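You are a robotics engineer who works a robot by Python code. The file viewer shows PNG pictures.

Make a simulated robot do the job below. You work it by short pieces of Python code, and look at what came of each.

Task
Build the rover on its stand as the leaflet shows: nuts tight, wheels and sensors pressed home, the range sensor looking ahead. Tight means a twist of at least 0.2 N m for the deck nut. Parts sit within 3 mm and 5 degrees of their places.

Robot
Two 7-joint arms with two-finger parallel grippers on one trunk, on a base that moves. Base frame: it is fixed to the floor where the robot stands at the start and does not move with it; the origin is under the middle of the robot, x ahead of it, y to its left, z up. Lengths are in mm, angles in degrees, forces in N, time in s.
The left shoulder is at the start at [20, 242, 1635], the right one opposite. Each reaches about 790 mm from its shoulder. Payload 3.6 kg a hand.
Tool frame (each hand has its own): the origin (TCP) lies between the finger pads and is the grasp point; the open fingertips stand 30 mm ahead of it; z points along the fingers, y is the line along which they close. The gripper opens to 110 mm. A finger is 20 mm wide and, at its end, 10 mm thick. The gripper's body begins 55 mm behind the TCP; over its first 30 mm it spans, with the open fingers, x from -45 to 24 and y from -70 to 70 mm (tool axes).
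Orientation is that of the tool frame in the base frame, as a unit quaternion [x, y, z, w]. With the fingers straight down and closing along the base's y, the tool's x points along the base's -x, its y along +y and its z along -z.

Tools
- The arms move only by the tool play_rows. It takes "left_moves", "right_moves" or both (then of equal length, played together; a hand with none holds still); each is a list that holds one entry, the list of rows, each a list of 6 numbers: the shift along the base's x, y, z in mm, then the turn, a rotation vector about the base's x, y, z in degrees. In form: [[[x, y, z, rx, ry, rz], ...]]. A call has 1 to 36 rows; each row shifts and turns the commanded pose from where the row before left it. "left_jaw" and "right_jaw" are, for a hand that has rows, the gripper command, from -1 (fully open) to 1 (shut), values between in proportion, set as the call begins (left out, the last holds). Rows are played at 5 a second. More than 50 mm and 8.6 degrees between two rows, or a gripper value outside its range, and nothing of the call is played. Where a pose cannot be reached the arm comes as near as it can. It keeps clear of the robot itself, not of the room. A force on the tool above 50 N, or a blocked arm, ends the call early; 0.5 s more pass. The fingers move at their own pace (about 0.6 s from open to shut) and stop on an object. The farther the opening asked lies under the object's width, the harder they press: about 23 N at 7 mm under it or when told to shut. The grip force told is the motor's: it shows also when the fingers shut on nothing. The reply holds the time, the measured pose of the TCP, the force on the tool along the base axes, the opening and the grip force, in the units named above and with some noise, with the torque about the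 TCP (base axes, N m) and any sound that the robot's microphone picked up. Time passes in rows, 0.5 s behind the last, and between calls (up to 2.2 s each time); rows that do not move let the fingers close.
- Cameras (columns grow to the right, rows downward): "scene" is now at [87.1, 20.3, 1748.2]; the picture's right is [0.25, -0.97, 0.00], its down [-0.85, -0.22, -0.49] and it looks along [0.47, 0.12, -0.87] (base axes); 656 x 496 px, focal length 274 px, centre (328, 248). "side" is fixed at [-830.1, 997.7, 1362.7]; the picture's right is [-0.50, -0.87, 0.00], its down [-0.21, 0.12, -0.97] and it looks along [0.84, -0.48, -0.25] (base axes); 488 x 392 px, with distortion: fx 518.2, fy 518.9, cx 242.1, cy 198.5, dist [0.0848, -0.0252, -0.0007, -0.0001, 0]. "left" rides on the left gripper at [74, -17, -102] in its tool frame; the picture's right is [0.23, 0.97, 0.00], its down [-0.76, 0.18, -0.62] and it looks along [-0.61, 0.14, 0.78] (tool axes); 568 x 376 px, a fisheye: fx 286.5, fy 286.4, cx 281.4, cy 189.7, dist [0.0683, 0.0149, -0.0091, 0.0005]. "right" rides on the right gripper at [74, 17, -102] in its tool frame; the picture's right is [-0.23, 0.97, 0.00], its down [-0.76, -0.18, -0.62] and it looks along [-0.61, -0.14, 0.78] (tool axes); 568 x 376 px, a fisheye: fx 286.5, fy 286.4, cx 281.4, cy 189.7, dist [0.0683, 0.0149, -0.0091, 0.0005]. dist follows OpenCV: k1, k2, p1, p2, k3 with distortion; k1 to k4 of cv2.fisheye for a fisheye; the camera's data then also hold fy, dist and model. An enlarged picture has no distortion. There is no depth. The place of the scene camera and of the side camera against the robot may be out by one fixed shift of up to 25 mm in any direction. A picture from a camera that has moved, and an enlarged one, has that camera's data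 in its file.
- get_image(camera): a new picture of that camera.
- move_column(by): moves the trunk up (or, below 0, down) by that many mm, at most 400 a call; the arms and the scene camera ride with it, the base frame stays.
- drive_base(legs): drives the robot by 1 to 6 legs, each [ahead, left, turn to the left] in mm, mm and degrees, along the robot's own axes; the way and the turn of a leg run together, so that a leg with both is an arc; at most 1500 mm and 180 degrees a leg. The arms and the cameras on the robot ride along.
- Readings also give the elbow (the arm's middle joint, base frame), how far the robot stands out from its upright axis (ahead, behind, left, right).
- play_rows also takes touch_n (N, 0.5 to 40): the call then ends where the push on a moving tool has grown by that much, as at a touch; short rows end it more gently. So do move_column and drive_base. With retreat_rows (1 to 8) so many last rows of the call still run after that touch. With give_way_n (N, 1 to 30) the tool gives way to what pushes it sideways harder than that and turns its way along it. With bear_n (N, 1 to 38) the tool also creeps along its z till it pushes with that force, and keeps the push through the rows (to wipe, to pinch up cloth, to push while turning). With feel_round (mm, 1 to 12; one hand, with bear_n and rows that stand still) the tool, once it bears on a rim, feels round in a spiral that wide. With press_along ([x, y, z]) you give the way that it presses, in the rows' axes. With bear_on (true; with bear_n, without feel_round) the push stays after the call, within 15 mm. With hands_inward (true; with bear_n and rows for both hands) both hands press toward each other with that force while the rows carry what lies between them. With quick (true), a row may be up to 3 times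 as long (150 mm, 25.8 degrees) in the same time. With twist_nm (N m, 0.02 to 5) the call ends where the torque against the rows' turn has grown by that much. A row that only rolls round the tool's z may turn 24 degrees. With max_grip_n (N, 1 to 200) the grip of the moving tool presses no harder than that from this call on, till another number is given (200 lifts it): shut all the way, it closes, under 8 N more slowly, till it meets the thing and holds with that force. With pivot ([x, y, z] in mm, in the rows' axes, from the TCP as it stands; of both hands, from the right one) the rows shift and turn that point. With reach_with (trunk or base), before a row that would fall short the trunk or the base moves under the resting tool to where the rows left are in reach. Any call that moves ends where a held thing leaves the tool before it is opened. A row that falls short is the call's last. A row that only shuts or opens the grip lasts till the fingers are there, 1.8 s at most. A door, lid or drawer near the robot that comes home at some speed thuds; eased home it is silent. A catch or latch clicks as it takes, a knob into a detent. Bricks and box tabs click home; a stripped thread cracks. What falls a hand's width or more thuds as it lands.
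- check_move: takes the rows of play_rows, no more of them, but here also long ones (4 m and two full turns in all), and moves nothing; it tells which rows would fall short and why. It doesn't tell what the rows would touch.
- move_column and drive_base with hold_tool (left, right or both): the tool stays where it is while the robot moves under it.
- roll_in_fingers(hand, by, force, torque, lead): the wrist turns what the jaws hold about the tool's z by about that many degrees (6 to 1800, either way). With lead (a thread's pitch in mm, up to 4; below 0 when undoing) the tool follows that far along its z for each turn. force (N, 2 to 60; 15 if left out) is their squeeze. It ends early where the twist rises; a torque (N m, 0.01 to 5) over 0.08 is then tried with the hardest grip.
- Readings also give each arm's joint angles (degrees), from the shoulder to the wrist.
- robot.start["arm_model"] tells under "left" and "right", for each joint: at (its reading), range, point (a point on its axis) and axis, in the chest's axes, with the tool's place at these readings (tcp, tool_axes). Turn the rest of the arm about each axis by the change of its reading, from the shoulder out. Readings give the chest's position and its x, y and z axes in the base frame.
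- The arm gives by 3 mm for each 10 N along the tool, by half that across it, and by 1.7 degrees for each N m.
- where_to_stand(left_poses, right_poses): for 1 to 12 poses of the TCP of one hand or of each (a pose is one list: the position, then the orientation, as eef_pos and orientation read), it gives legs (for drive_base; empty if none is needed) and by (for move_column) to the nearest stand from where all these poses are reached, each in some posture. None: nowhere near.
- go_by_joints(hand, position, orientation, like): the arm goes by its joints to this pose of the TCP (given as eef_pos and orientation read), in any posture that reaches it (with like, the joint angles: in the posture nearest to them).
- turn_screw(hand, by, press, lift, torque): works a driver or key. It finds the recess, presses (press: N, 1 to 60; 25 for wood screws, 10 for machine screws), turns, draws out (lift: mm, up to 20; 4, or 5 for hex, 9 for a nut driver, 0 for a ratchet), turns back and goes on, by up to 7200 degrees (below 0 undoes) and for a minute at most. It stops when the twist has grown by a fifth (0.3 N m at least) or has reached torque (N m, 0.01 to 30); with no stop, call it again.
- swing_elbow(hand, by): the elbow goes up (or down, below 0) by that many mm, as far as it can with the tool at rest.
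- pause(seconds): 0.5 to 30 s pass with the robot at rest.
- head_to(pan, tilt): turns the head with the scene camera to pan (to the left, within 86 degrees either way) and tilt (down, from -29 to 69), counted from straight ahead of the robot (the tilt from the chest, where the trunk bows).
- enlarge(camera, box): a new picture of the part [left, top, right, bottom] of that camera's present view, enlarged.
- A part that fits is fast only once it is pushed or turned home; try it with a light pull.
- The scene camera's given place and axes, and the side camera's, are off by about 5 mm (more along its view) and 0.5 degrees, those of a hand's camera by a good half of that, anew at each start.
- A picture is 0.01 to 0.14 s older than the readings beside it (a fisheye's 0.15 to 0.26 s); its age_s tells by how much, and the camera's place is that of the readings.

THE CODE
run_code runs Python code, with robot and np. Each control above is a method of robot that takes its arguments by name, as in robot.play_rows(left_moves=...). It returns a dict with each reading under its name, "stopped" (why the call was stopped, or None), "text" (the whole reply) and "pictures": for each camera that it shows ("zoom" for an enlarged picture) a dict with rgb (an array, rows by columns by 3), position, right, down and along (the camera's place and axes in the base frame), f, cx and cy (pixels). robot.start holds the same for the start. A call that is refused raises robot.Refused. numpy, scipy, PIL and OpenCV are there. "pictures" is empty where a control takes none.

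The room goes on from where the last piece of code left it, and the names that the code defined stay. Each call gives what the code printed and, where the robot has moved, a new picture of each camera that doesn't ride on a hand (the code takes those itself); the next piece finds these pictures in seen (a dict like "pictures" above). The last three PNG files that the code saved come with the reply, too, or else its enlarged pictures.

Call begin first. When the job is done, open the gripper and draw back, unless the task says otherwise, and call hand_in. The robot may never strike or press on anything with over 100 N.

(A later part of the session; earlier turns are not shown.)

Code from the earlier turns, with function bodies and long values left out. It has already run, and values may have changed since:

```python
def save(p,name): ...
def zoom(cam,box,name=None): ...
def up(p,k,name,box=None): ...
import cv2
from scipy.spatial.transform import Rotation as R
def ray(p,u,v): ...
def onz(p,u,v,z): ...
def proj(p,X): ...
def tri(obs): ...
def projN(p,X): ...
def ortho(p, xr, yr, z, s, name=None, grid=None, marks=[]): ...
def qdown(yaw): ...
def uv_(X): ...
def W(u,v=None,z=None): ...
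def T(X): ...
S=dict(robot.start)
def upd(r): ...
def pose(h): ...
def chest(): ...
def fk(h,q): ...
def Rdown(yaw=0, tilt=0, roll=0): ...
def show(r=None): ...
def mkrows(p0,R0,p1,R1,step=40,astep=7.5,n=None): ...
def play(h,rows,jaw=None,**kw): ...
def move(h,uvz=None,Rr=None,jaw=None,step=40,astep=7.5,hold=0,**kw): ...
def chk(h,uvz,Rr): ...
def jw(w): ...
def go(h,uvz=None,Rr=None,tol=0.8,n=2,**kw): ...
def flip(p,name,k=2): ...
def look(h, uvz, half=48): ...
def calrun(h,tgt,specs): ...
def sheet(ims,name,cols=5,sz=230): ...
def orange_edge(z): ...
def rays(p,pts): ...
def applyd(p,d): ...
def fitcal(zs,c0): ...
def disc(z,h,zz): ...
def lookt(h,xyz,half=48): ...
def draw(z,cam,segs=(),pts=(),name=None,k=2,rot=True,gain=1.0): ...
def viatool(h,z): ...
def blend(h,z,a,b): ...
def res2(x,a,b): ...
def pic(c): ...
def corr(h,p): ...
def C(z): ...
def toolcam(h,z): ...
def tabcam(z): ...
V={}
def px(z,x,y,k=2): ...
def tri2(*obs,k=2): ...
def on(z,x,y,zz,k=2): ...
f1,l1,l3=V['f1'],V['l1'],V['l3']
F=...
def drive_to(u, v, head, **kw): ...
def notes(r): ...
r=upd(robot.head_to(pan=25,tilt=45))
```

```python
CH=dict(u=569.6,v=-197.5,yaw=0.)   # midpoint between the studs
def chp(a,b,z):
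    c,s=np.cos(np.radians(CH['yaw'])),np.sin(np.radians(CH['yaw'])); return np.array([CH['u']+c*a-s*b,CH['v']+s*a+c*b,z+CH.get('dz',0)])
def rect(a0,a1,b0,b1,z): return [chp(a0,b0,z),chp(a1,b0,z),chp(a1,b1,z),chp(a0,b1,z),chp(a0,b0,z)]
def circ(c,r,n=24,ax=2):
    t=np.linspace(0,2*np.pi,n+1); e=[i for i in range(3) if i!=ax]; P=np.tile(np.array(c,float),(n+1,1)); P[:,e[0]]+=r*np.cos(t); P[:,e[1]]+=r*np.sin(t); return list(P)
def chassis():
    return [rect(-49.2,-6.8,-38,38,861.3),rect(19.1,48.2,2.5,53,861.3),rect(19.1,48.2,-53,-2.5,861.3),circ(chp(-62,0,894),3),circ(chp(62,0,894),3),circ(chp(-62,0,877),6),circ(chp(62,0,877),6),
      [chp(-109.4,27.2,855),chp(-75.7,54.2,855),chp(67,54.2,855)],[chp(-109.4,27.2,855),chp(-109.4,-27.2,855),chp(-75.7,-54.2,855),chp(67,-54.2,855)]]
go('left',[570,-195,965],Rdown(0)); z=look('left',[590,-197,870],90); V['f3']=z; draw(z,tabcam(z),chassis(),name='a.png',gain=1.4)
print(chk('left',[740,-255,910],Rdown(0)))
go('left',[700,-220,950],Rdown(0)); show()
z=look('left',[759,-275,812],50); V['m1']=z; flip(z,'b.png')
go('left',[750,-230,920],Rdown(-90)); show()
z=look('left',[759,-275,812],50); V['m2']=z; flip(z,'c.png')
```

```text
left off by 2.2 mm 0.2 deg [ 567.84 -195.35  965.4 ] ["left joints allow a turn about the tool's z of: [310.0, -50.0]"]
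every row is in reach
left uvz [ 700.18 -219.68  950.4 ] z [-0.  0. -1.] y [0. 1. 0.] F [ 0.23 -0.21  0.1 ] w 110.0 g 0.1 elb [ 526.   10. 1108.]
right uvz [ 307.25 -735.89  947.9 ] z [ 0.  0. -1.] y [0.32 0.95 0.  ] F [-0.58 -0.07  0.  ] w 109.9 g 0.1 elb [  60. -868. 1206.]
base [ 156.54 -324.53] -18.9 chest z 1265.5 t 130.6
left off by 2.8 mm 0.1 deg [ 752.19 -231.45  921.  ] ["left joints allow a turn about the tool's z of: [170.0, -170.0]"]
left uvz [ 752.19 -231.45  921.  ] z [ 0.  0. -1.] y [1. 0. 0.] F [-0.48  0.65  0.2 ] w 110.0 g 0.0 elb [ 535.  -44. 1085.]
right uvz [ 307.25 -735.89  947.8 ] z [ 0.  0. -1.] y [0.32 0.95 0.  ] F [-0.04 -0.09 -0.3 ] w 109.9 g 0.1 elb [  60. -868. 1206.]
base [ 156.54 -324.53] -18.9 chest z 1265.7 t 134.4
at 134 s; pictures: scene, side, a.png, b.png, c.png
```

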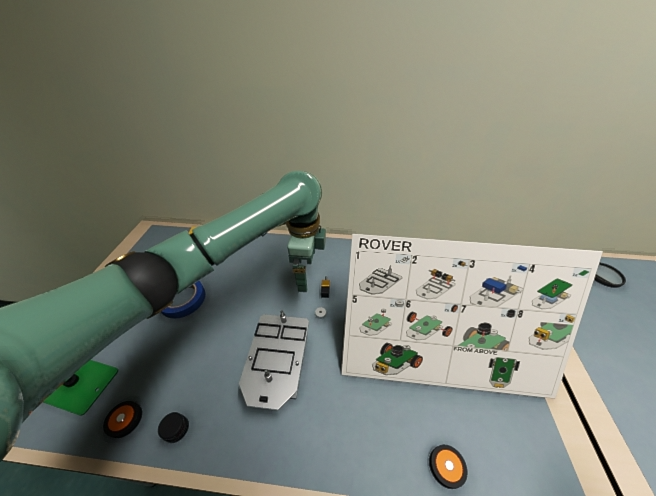

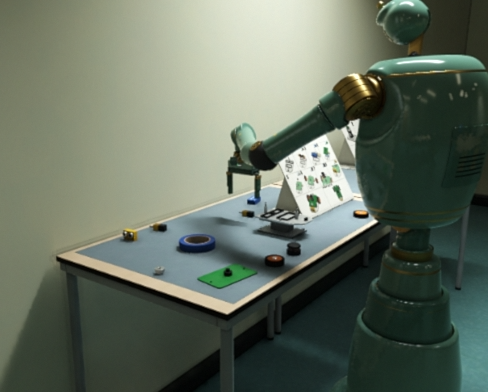

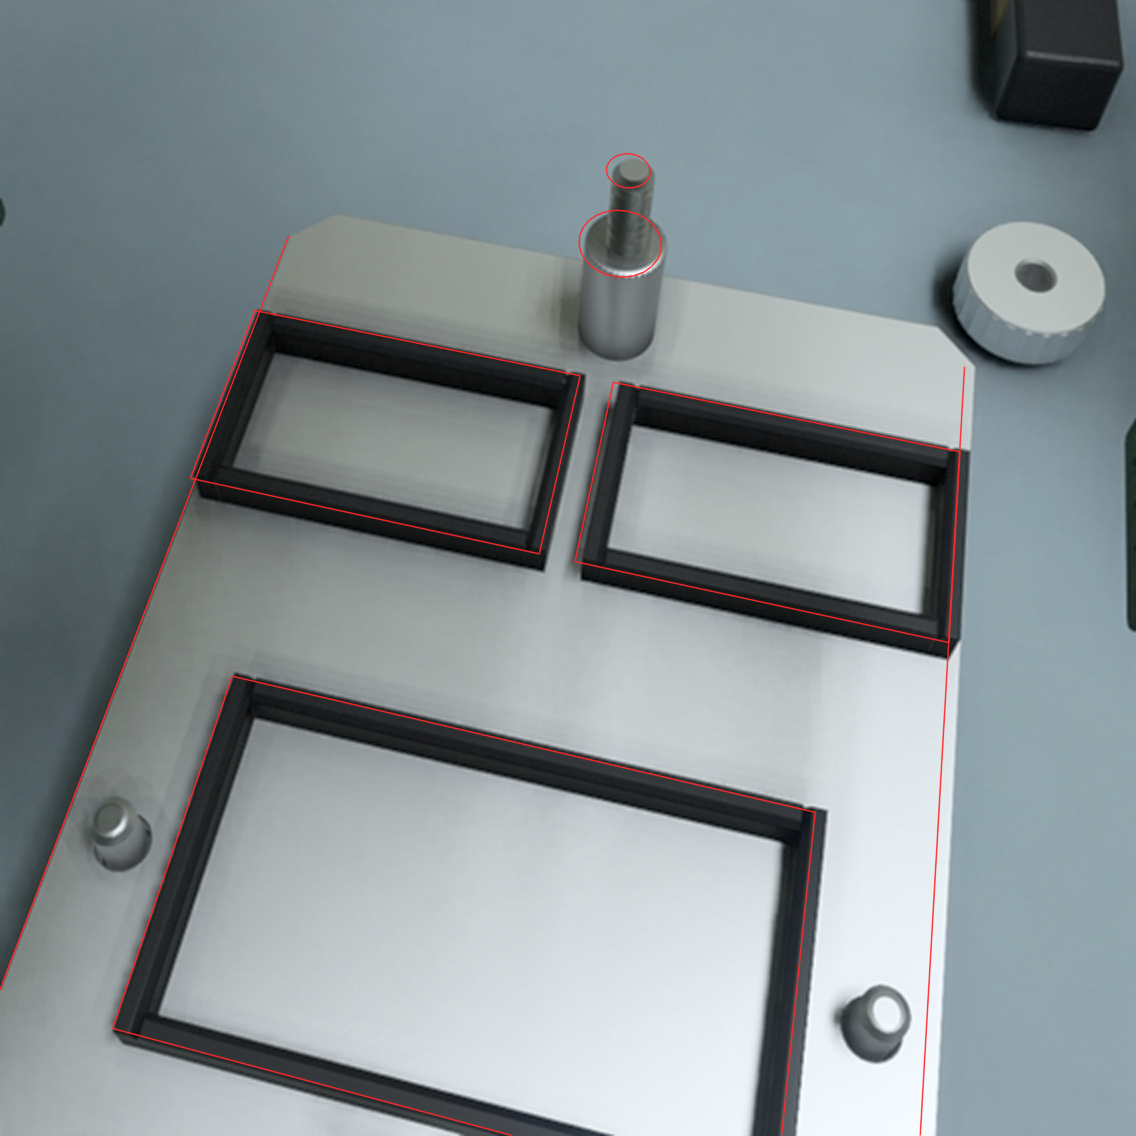

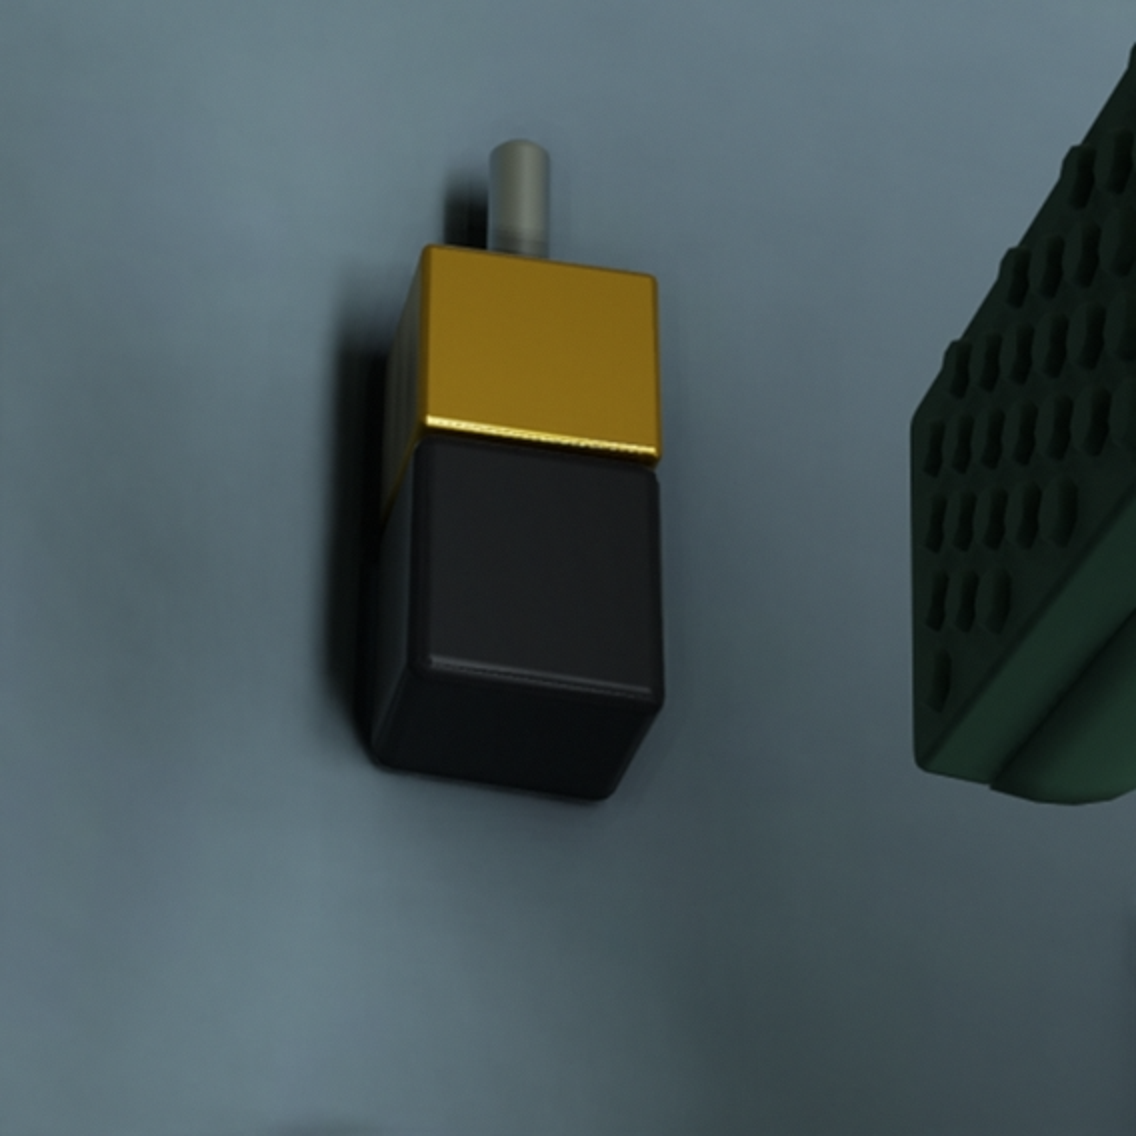

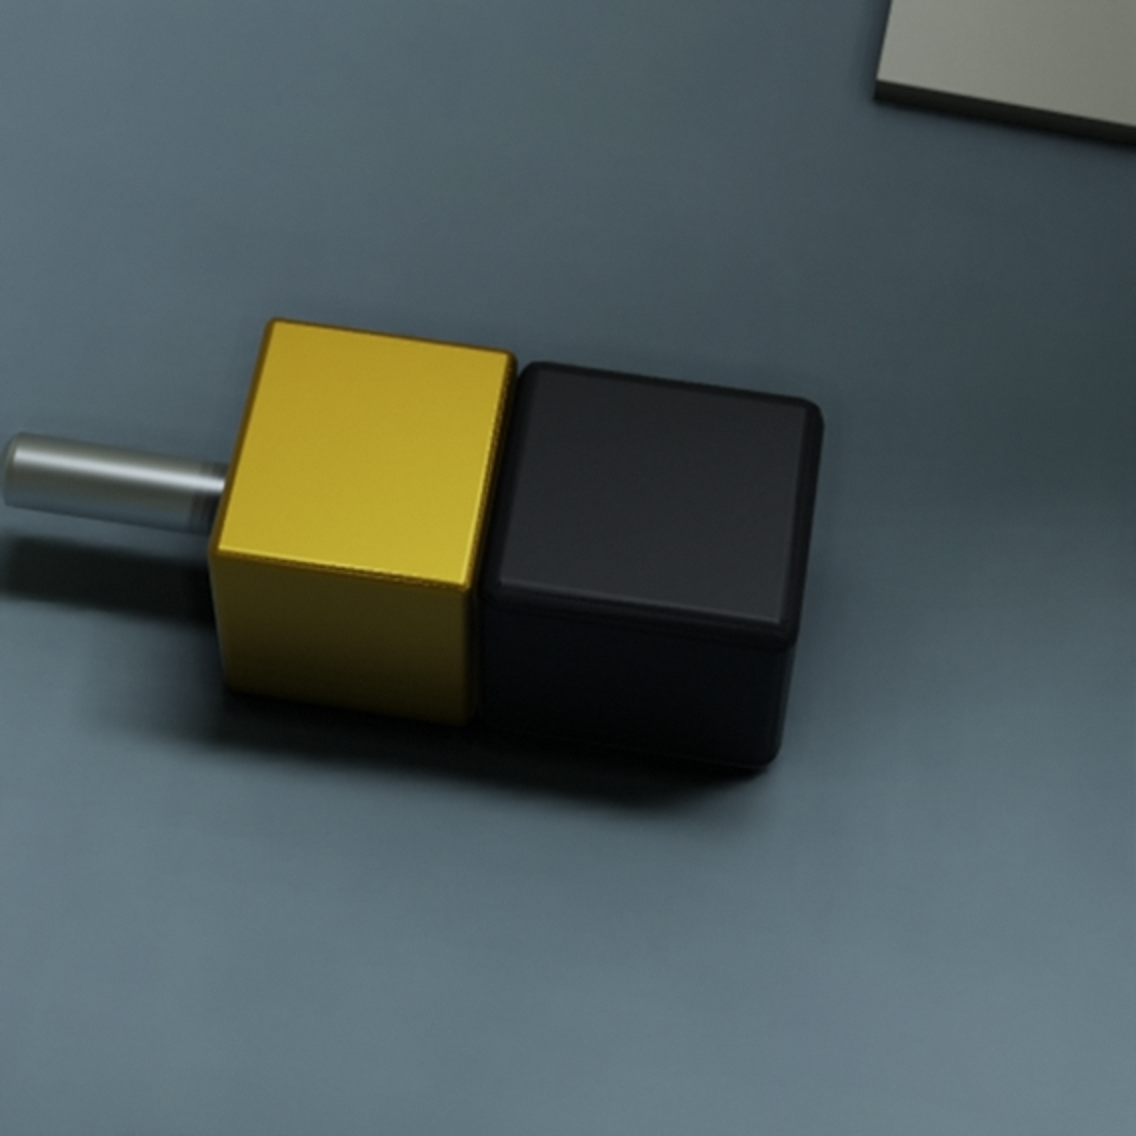

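```python
m1,m2=V['m1'],V['m2']
for n,o in {'gFL':[(m1,426,245),(m2,211,549)],'gFR':[(m1,657,276),(m2,270,318)],'gBR':[(m1,661,461),(m2,517,353)],'gBL':[(m1,423,427),(m2,471,590)],'bBL':[(m1,413,668),(m2,797,640)],'bBR':[(m1,664,702),(m2,823,402)],'botBL':[(m1,371,765),(m2,778,768)],'tip':[(m1,520,158),(m2,5,470)]}.items(): print(n,*tri2(*o))
for d in [(0,0,0),(0,0,0),(-1,0,0),(-1,0,0),(-1,0,0),(-1,0,0),(0,0,0),(1,0,0),(1,0,0),(1,0,0),(1,0,0),(0,1,0),(0,1,0),(0,1,0),(0,-1,0),(0,-1,0),(0,-1,0),(0,0,0)]:
    r=play('left',[list(W(d))+[0,0,0],[0]*6]); print(d,T(pose('left')[0]),T(pic('left')['position']))
```

```text
gFL [ 782.31 -262.42  821.88] [1.29, 1.29]
gFR [ 783.89 -283.57  821.31] [1.04, 1.04]
gBR [ 764.46 -284.75  821.3 ] [1.09, 1.09]
gBL [ 763.11 -263.84  821.41] [1.16, 1.16]
bBL [ 739.32 -264.91  822.18] [1.07, 1.07]
bBR [ 740.93 -285.58  821.94] [0.83, 0.83]
botBL [ 739.13 -264.7   801.86] [1.13, 1.13]
tip [ 803.02 -272.09  809.61] [1.22, 1.22]
(0, 0, 0) [ 752.14 -231.32  921.  ] [ 734.65 -157.75 1024.3 ]
(0, 0, 0) [ 752.09 -231.19  920.9 ] [ 734.6  -157.62 1024.3 ]
(-1, 0, 0) [ 749.39 -230.86  921.2 ] [ 732.68 -158.73 1023.3 ]
(-1, 0, 0) [ 749.54 -230.27  921.2 ] [ 731.08 -155.94 1023.3 ]
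(-1, 0, 0) [ 748.4  -230.86  921.2 ] [ 730.99 -157.87 1024.6 ]
(-1, 0, 0) [ 746.64 -230.4   920.3 ] [ 730.49 -157.76 1023.9 ]
(0, 0, 0) [ 746.68 -230.31  920.2 ] [ 730.66 -157.61 1023.9 ]
(1, 0, 0) [ 746.67 -231.07  920.5 ] [ 730.8 -156.8 1023.8]
(1, 0, 0) [ 749.64 -232.51  919.1 ] [ 732.65 -157.08 1024.2 ]
(1, 0, 0) [ 750.31 -230.51  921.5 ] [ 733.48 -155.47 1024.  ]
(1, 0, 0) [ 750.28 -231.81  921.6 ] [ 732.72 -156.67 1025.1 ]
(0, 1, 0) [ 751.57 -229.65  921.  ] [ 734.05 -156.39 1024.8 ]
(0, 1, 0) [ 753.42 -228.94  921.9 ] [ 735.65 -155.02 1024.2 ]
(0, 1, 0) [ 752.47 -227.64  920.3 ] [ 735.13 -154.46 1024.4 ]
(0, -1, 0) [ 752.29 -229.75  918.4 ] [ 734.19 -155.35 1022.6 ]
(0, -1, 0) [ 752.27 -230.29  920.  ] [ 734.36 -156.19 1023.  ]
(0, -1, 0) [ 751.61 -230.54  919.5 ] [ 733.9  -155.99 1023.3 ]
(0, 0, 0) [ 751.61 -230.54  919.4 ] [ 733.9  -155.99 1023.2 ]
at 145 s; pictures: scene, side
```

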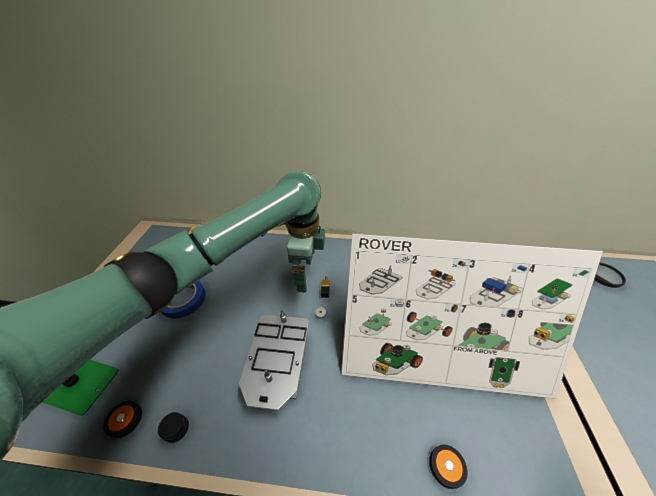

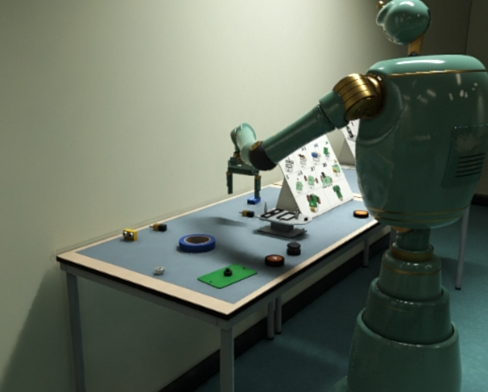

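```python
def gray(z): return cv2.cvtColor(np.asarray(z['rgb']).astype('uint8'),cv2.COLOR_RGB2GRAY).astype('float32')
p=pic('left'); a=projN(C(p),W(762,-275,822)); box=[a[0]-45,a[1]-45,a[0]+45,a[1]+45]
def ycent():
    z=dict(zoom('left',box)); im=np.asarray(z['rgb']).astype(float); m=np.clip((im[...,0]-im[...,2]-70)/20,0,1); yy,xx=np.indices(m.shape); return z,np.array([(m*xx).sum(),(m*yy).sum()])/m.sum()
z0,c0=ycent(); z0['cam']='left'; z0['tool']=pose('left'); tc=tabcam(z0); P0=onz(tc,*c0,822); cmd=np.zeros(3); r0=T(pose('left')[0]); k0=T(z0['position']); log=[]
for d in [(-1,0,0),(-1,0,0),(-1,0,0),(1,0,0),(1,0,0),(1,0,0),(0,1,0),(0,1,0),(0,-1,0),(0,-1,0),(.5,0,0),(.5,0,0),(-20,0,0),(19,0,0),(0,20,0),(0,-20,0),(0,0,20),(0,0,-20)]:
    r=play('left',[list(W(d))+[0,0,0],[0]*6,[0]*6]); cmd+=d; z,c=ycent(); 
    print(cmd,'seen',(P0-onz(tc,*c,822))[:2],'tcp-cmd',T(pose('left')[0])-r0-cmd,'cam-cmd',T(z['position'])-k0-cmd)
save(z,'a.png')
```

```text
[-1.  0.  0.] seen [-0.84 -0.12] tcp-cmd [0.53 0.43 0.7 ] cam-cmd [-0.12 -0.05 -0.4 ]
[-2.  0.  0.] seen [-2.44 -0.63] tcp-cmd [-0.38 -0.91  0.4 ] cam-cmd [-0.63 -0.25 -0.4 ]
[-3.  0.  0.] seen [-2.82 -1.49] tcp-cmd [-1.07  0.94  1.8 ] cam-cmd [0.64 0.61 1.  ]
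[-2.  0.  0.] seen [-2.55  0.14] tcp-cmd [-0.31 -1.49  1.4 ] cam-cmd [ 0.42 -0.61  0.8 ]
[-1.  0.  0.] seen [-1.32  0.02] tcp-cmd [-0.38 -0.15  0.8 ] cam-cmd [ 1.17 -0.84  0.  ]
[0. 0. 0.] seen [ 0.45 -0.76] tcp-cmd [0.25 0.32 0.5 ] cam-cmd [ 0.11 -1.47  0.2 ]
[0. 1. 0.] seen [-0.14 -0.18] tcp-cmd [ 0.07 -1.58  0.2 ] cam-cmd [ 1.46 -0.67  1.7 ]
[0. 2. 0.] seen [-0.01 -0.43] tcp-cmd [ 0.32 -2.25  0.2 ] cam-cmd [ 1.13 -1.19 -0.5 ]
[0. 1. 0.] seen [-0.46 -0.78] tcp-cmd [-0.92 -2.34  1.4 ] cam-cmd [-0.69 -2.55  0.9 ]
[0. 0. 0.] seen [-0.34 -1.  ] tcp-cmd [-0.97 -1.43  1.5 ] cam-cmd [-0.73 -1.64  0.9 ]
[0.5 0.  0. ] seen [ 1.04 -1.45] tcp-cmd [ 1.55 -0.8   0.4 ] cam-cmd [ 0.96 -0.65  1.9 ]
[1. 0. 0.] seen [1.   0.25] tcp-cmd [-0.11  1.02  0.8 ] cam-cmd [ 0.95 -0.54 -0.2 ]
[-19.   0.   0.] seen [-18.3    0.46] tcp-cmd [ 0.06  0.   -0.6 ] cam-cmd [ 0.62 -0.47  0.9 ]
[0. 0. 0.] seen [-0.2  -0.72] tcp-cmd [-0.88  0.72  2.7 ] cam-cmd [-0.25 -0.32  1.5 ]
[ 0. 20.  0.] seen [-0.59 17.7 ] tcp-cmd [-0.63 -1.99  2.  ] cam-cmd [-0.81  0.06  1.9 ]
[0. 0. 0.] seen [-0.16 -4.31] tcp-cmd [-0.5  -1.86  1.7 ] cam-cmd [-0.46 -0.78  1.1 ]
[ 0.  0. 20.] seen [  4.3  -13.09] tcp-cmd [0.53 0.2  0.9 ] cam-cmd [2.37 0.15 1.  ]
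[0. 0. 0.] seen [ 1.85 -2.91] tcp-cmd [ 1.75 -0.01  1.3 ] cam-cmd [ 1.71 -0.1   0.1 ]
at 158 s; pictures: scene, side, a.png
```

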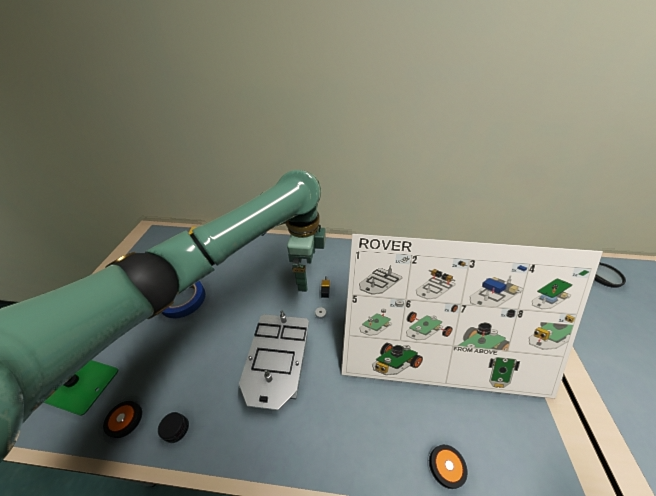

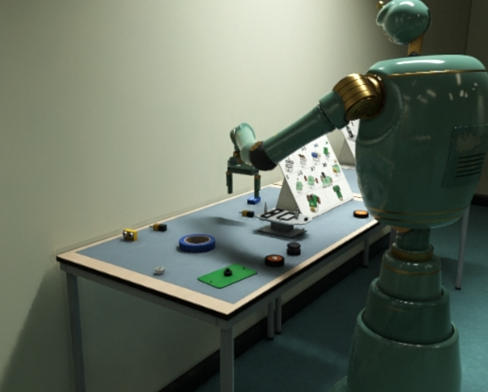

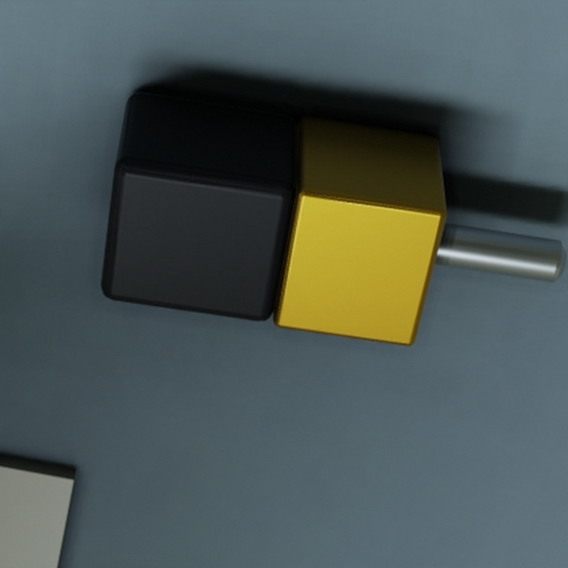

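```python
CMD={}
def sync(h): CMD[h]=pose(h)
for h in('left','right'): sync(h)
def after(h,r,p1,R1):
    p,Rq=pose(h); e=np.linalg.norm(p-p1); rv=(Rq*R1.inv()).as_rotvec(); F=np.linalg.norm(S[h+'_contact_force'])
    if r['stopped'] or e>3.5 or np.linalg.norm(rv)>0.02:
        if not r['stopped']: print(f'{h} off by {e:.1f} mm {np.linalg.norm(rv)*57.3:.1f} deg',T(p)); notes(r)
        sync(h)
    elif F<2.5: CMD[h]=(p1+.3*(p-p1),R.from_rotvec(.3*rv)*R1)
    else: CMD[h]=(p1,R1)
def go(h,uvz=None,Rr=None,step=40,astep=7.5,hold=1,n=None,**kw):
    p0,R0=CMD[h]; p1=p0 if uvz is None else W(uvz); R1=R0 if Rr is None else Rr
    r=play(h,mkrows(p0,R0,p1,R1,step,astep,n)+[[0]*6]*hold,**kw); after(h,r,p1,R1); return r
def rel(h,d,**kw): return go(h,T(CMD[h][0])+np.array(d,float),**kw)
def grip(h,w,rows=4,**kw):
    r=play(h,[[0]*6]*rows,jaw=1 if w is None else jw(w),**kw); print(h,'width',S[h+'_grip_width'],'grip',S[h+'_grasp_force'],'F',T(S[h+'_contact_force'])); notes(r); return r
def box3(c,size,yaw=0):
    Rz=R.from_euler('z',yaw,degrees=True); a,b,d=np.array(size)/2; P=lambda x,y,z: np.array(c)+Rz.apply([x,y,z])
    return [[P(-a,-b,z),P(a,-b,z),P(a,b,z),P(-a,b,z),P(-a,-b,z)] for z in(-d,d)]+[[P(x,y,-d),P(x,y,d)] for x in(-a,a) for y in(-b,b)]
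def fingers(h,down=0):
    P,Rr=pose(h); w=S[h+'_grip_width']
    return [[T(P+Rr.apply([x,s*y,30+down])) for x,y in[(-10,w/2),(10,w/2),(10,w/2+10),(-10,w/2+10),(-10,w/2)]] for s in(-1,1)]
go('left',[762,-240,900],Rdown(3.6),jaw=jw(44)); go('left',[762,-274.7,880]); show()
z=look('left',[762,-275,815],55); draw(z,tabcam(z),box3([761.6,-274.7,811],[44,22,21],3.6)+fingers('left',28),name='a.png',gain=1.4)
a=proj(pic('scene'),W(700,-300,1000)); zoom('scene',[a[0]-70,a[1]-70,a[0]+70,a[1]+60],'b.png');
```

```text
left uvz [ 760.86 -275.16  880.1 ] z [-0. -0. -1.] y [-0.06  1.   -0.  ] F [-0.19  0.3  -0.2 ] w 43.6 g 0.1 elb [ 534.  -97. 1078.]
right uvz [ 305.96 -734.11  948.4 ] z [ 0.  0. -1.] y [0.32 0.95 0.  ] F [-0.84  0.81  0.  ] w 109.9 g 0.0 elb [  60. -868. 1206.]
base [ 156.54 -324.53] -18.8 chest z 1265.7 t 162.1
at 162 s; pictures: scene, side, a.png, b.png
```

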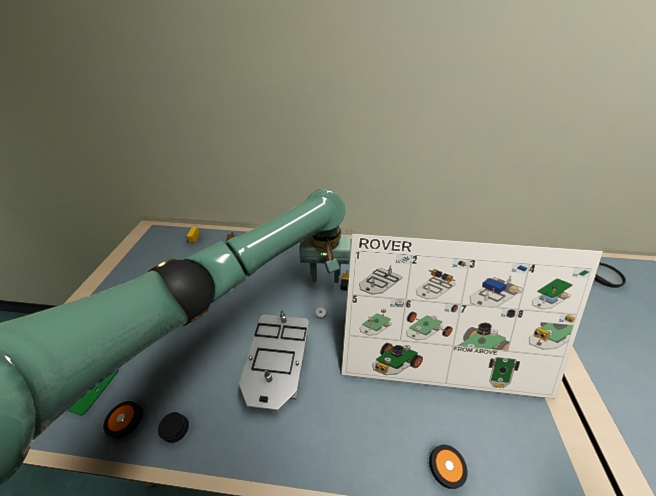

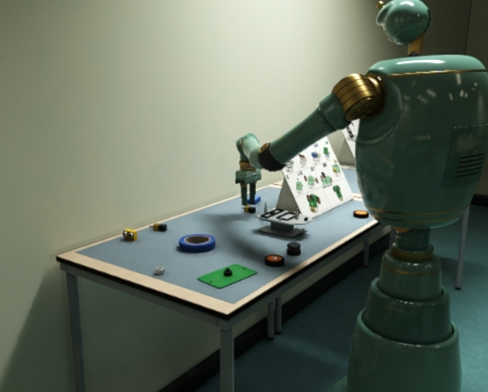

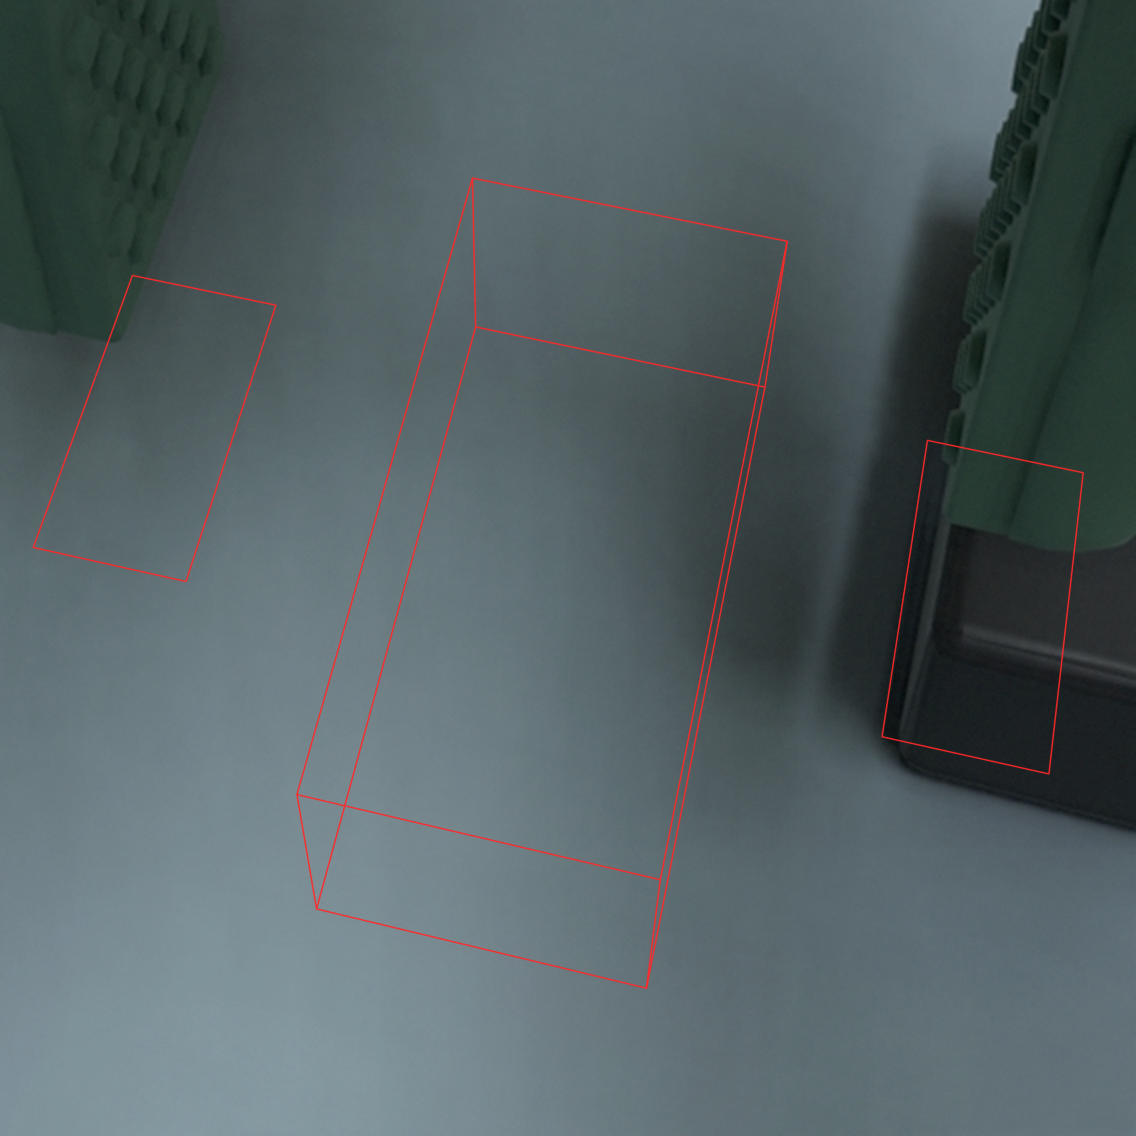

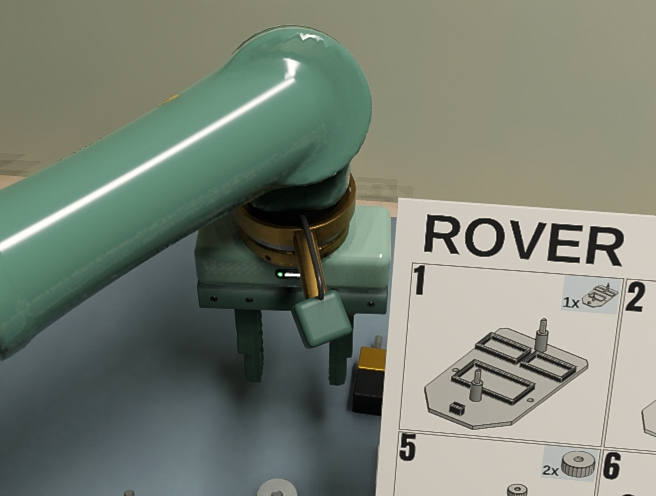

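```python
go('left',[755,-262,885],jaw=-1,hold=3); z=look('left',[768,-312,815],55); V['m3']=z; flip(z,'a.png')
flip(pic('left'),'b.png'); print(S['text'])
```

```text
taken
at 163 s; pictures: scene, side, a.png, b.png
```

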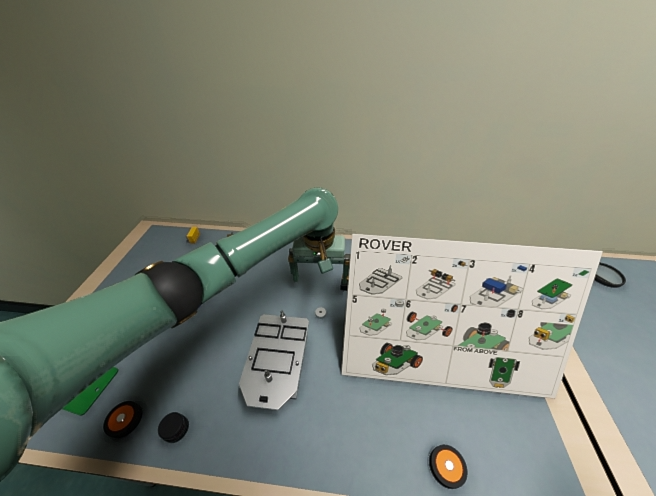

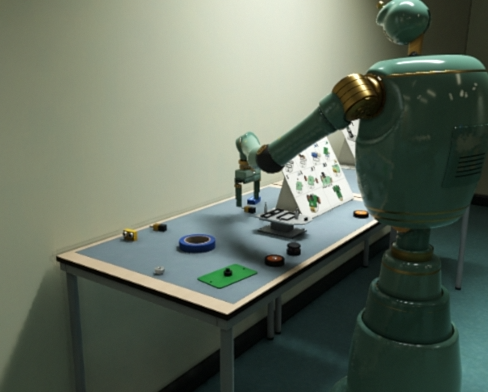

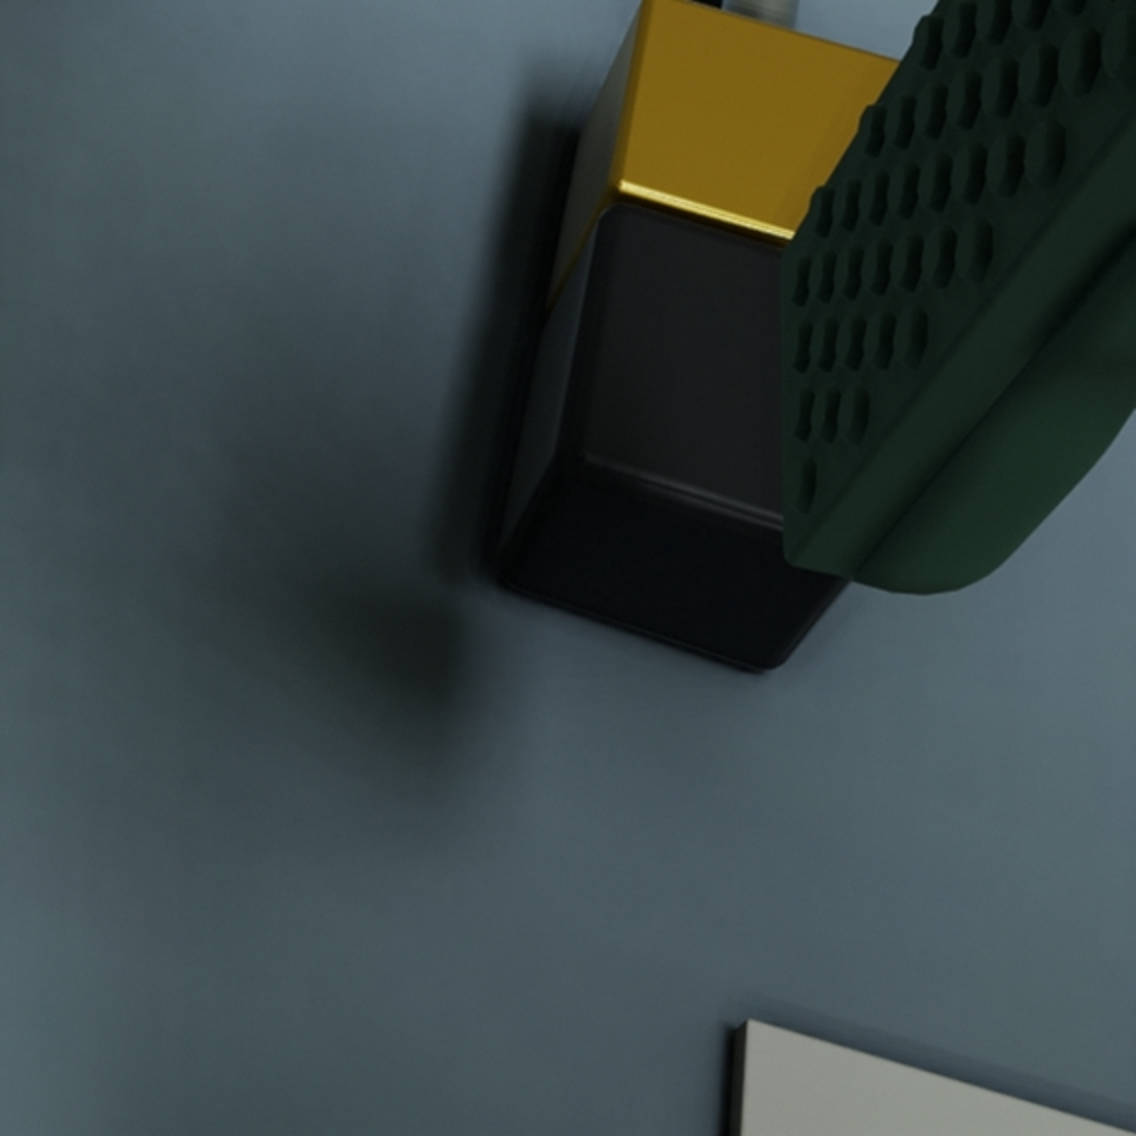

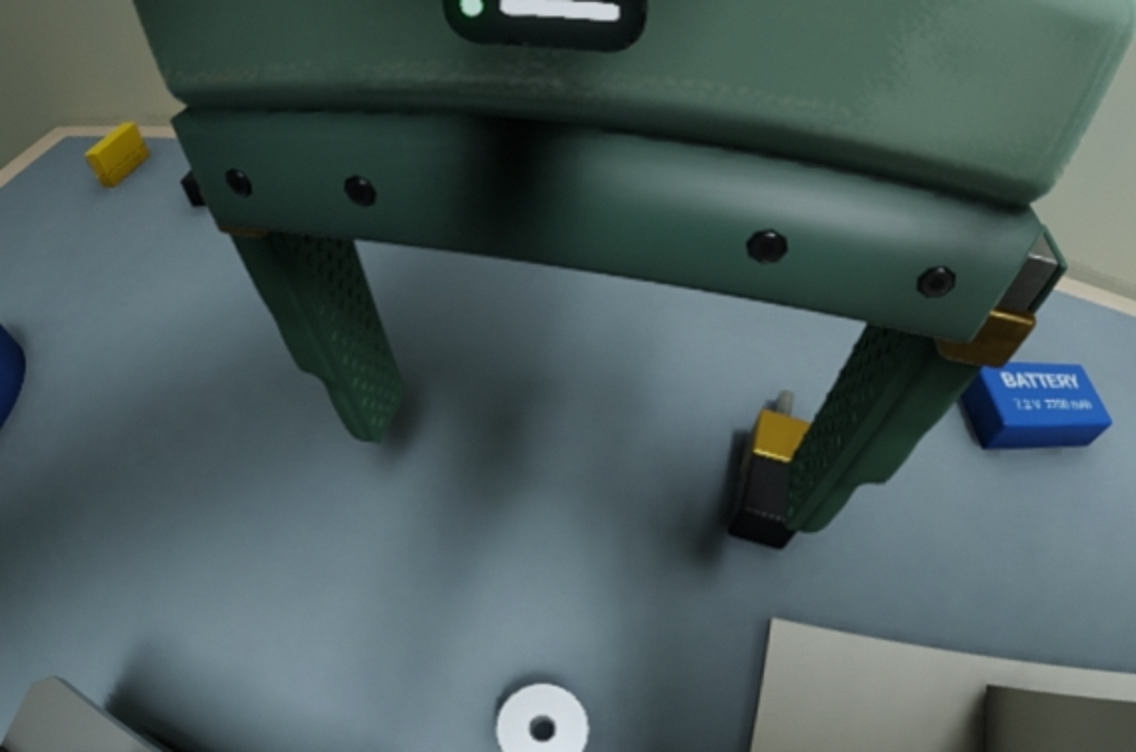

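```python
z=V['m3']
pts=[on(z,643,-3,821.6),on(z,614,192,821.6),on(z,560,458,821.6),on(z,497,578,801),on(z,775,672,801),on(z,748,1020,803)]
for p in pts: print(p)
d=pts[0]-pts[2]; yaw=np.degrees(np.arctan2(d[1],d[0])); e=pts[4]-pts[3]; print(yaw,np.degrees(np.arctan2(e[0],-e[1])))
c=(pts[0]+pts[2])/2+R.from_euler('z',yaw,degrees=True).apply([0,-11,0]); print(c)
print(chk('left',[c[0],c[1],866],Rdown(yaw)))
```

```text
[ 812.01 -315.26  821.6 ]
[ 793.1  -314.64  821.6 ]
[ 770.09 -312.91  821.6 ]
[ 769.68 -313.05  801.  ]
[ 768.25 -333.94  801.  ]
[ 742.03 -332.88  803.  ]
-3.211073545132519 -3.9131359515594824
[ 790.43 -325.07  821.6 ]
every row is in reach
at 163 s; pictures: scene, side
```

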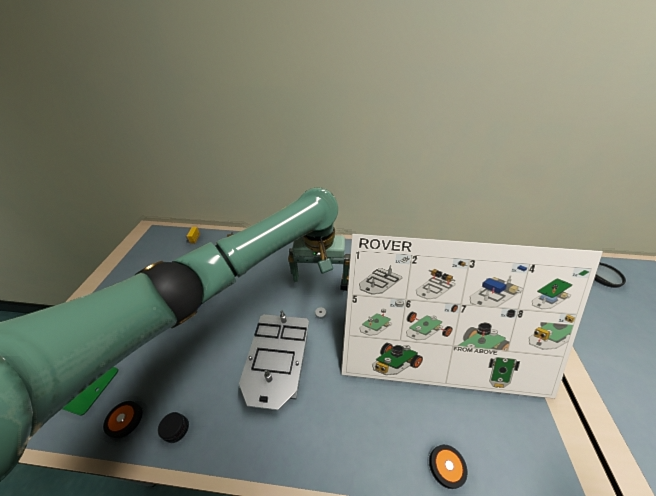

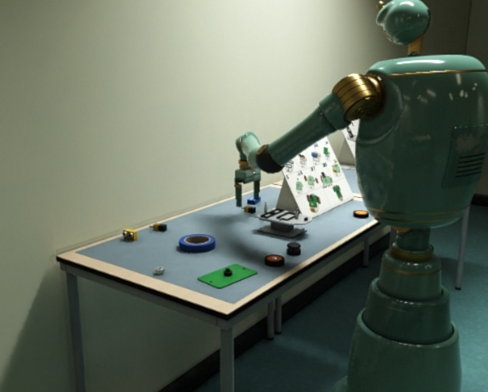

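```python
def drive_to(u,v,head,turn_first=False,**kw):
    b=S['robot x, y, heading']; dh=head+24-b[2]; D=W(u,v,0)-np.array([b[0],b[1],0])
    d=R.from_euler('z',-(head+24 if turn_first else b[2]),degrees=True).apply(D)
    sh=[[float(d[0]),float(d[1]),0]] if np.linalg.norm(d)>3 else []; tu=[[0,0,float(dh)]] if abs(dh)>.7 else []
    r=upd(robot.drive_base(legs=tu+sh if turn_first else sh+tu,**kw)); notes(r); sync('left'); sync('right'); return r
def column(by,**kw):
    r=upd(robot.move_column(by=by,**kw)); notes(r); sync('left'); sync('right'); return r
def elbow(h,by):
    r=upd(robot.swing_elbow(hand=h,by=by)); notes(r); sync(h); return r
def links(h):
    _,_,P=fk(h,S[h+'_joint angles']); c,A=chest(); P=np.array([T(c+A@p) for p in P]); return P[1],P[3],P[5]
def leafdist(a,b):
    # least distance of a link's axis from the leaflet's panel
    g=np.array([[549+151*s,v,800+265*s] for s in np.linspace(0,1,30) for v in np.linspace(-332,-745,60)])
    d=b-a; t=np.clip((g-a)@d/(d@d),0,1); return round(float(np.linalg.norm(g-a-t[:,None]*d,axis=1).min()))
def clear(h):
    s,e,w=links(h); print(h,'shoulder',s.round(),'elbow',e.round(),'wrist',w.round(),'leaf dist upper/fore/hand',leafdist(s,e),leafdist(e,w),leafdist(w,T(pose(h)[0])),S[h+'_joint angles'])
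go('left',[740,-200,930]); go('left',[630,-100,980],Rdown(-70))
drive_to(163,-185,-45); show(); clear('left')
upd(robot.head_to(pan=40,tilt=45))
go('left',[760,-200,950],Rdown(-183.4)); clear('left')
```

```text
left off by 4.2 mm 0.2 deg [ 738.21 -199.18  926.3 ]
left uvz [ 688.65 -192.22  982.6 ] z [ 0.  0. -1.] y [ 0.99 -0.1   0.  ] F [ 0.71  0.12 -0.4 ] w 110.1 g 0.0 elb [ 620.   84. 1125.]
right uvz [ 117.39 -614.8   948.6 ] z [-0.  0. -1.] y [ 0.71  0.7  -0.  ] F [ 0.57  0.29 -0.8 ] w 109.9 g 0.0 elb [-165. -627. 1209.]
base [ 167.61 -180.91] -45.1 chest z 1266.5 t 169.3
left shoulder [ 375.  -49. 1265.] elbow [ 621.   84. 1125.] wrist [ 687. -194. 1173.] leaf dist upper/fore/hand 419 176 139 [24.9, 61.6, -23.2, 118.7, 111.2, -127.6, 31.5]
left shoulder [ 374.  -49. 1265.] elbow [ 603.   31. 1067.] wrist [ 759. -201. 1141.] leaf dist upper/fore/hand 373 163 144 [25.4, 45.6, -11.2, 99.6, 104.1, -140.1, -68.4]
at 173 s; pictures: scene, side
```

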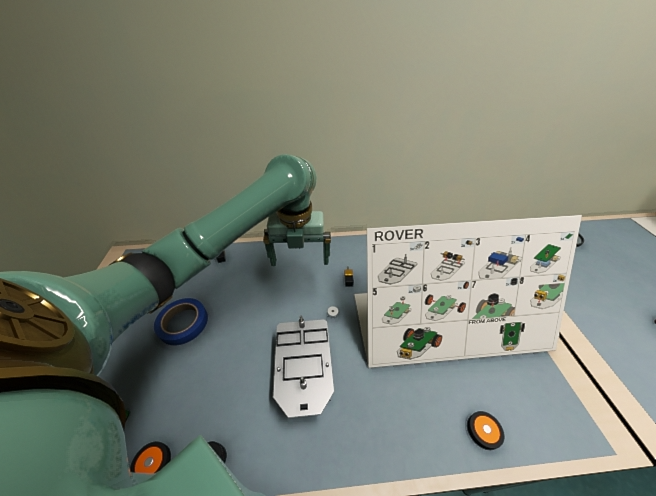

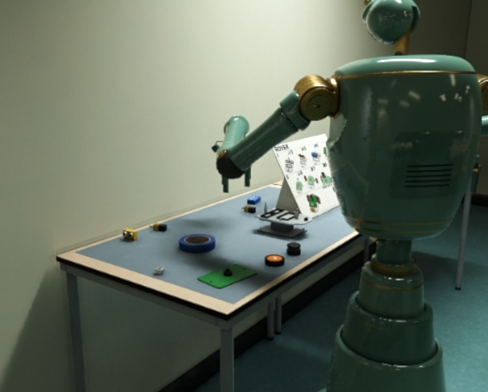

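```python
elbow('left',70); clear('left')
go('left',[790,-270,910],jaw=jw(46)); clear('left')
go('left',[790.4,-305,885]); clear('left')
s,e,w=links('left')
if leafdist(e+[0,-10,0],w+[0,-20,0])>62:
    go('left',[790.4,-325,872]); clear('left')
z=look('left',[790,-325,815],55); V['m4']=z; draw(z,tabcam(z),box3([790.4,-325,811.3],[44,22,20.6],-3.4)+fingers('left',20),name='a.png',gain=1.4)
a=proj(pic('scene'),W(700,-300,1000)); zoom('scene',[a[0]-70,a[1]-70,a[0]+70,a[1]+60],'b.png'); show()
```

```text
left shoulder [ 374.  -49. 1265.] elbow [ 637.   62. 1136.] wrist [ 758. -201. 1141.] leaf dist upper/fore/hand 401 163 143 [36.2, 60.9, -35.5, 99.8, 103.7, -114.5, -75.1]
left shoulder [ 374.  -49. 1265.] elbow [ 639.  -22. 1100.] wrist [ 790. -269. 1100.] leaf dist upper/fore/hand 318 116 110 [44.8, 44.8, -39.0, 79.5, 93.5, -114.4, -82.5]
left shoulder [ 374.  -48. 1265.] elbow [ 634.  -60. 1091.] wrist [ 791. -303. 1078.] leaf dist upper/fore/hand 281 93 95 [47.6, 37.7, -40.6, 70.8, 87.9, -111.3, -85.6]
left shoulder [ 374.  -49. 1266.] elbow [ 629.  -87. 1088.] wrist [ 791. -325. 1063.] leaf dist upper/fore/hand 256 79 91 [49.6, 33.1, -41.6, 64.0, 84.0, -108.1, -88.7]
left uvz [ 790.7  -324.68  871.6 ] z [-0.  0. -1.] y [-0.06 -1.   -0.  ] F [-0.49 -0.11 -0.1 ] w 46.1 g 0.1 elb [ 625.  -85. 1087.]
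right uvz [ 117.72 -615.28  948.3 ] z [-0.  0. -1.] y [0.71 0.71 0.  ] F [0.21 0.23 0.  ] w 109.9 g 0.0 elb [-164. -626. 1208.]
base [ 167.61 -180.91] -45.1 chest z 1267.1 t 177.5
at 177 s; pictures: scene, side, a.png, b.png
```

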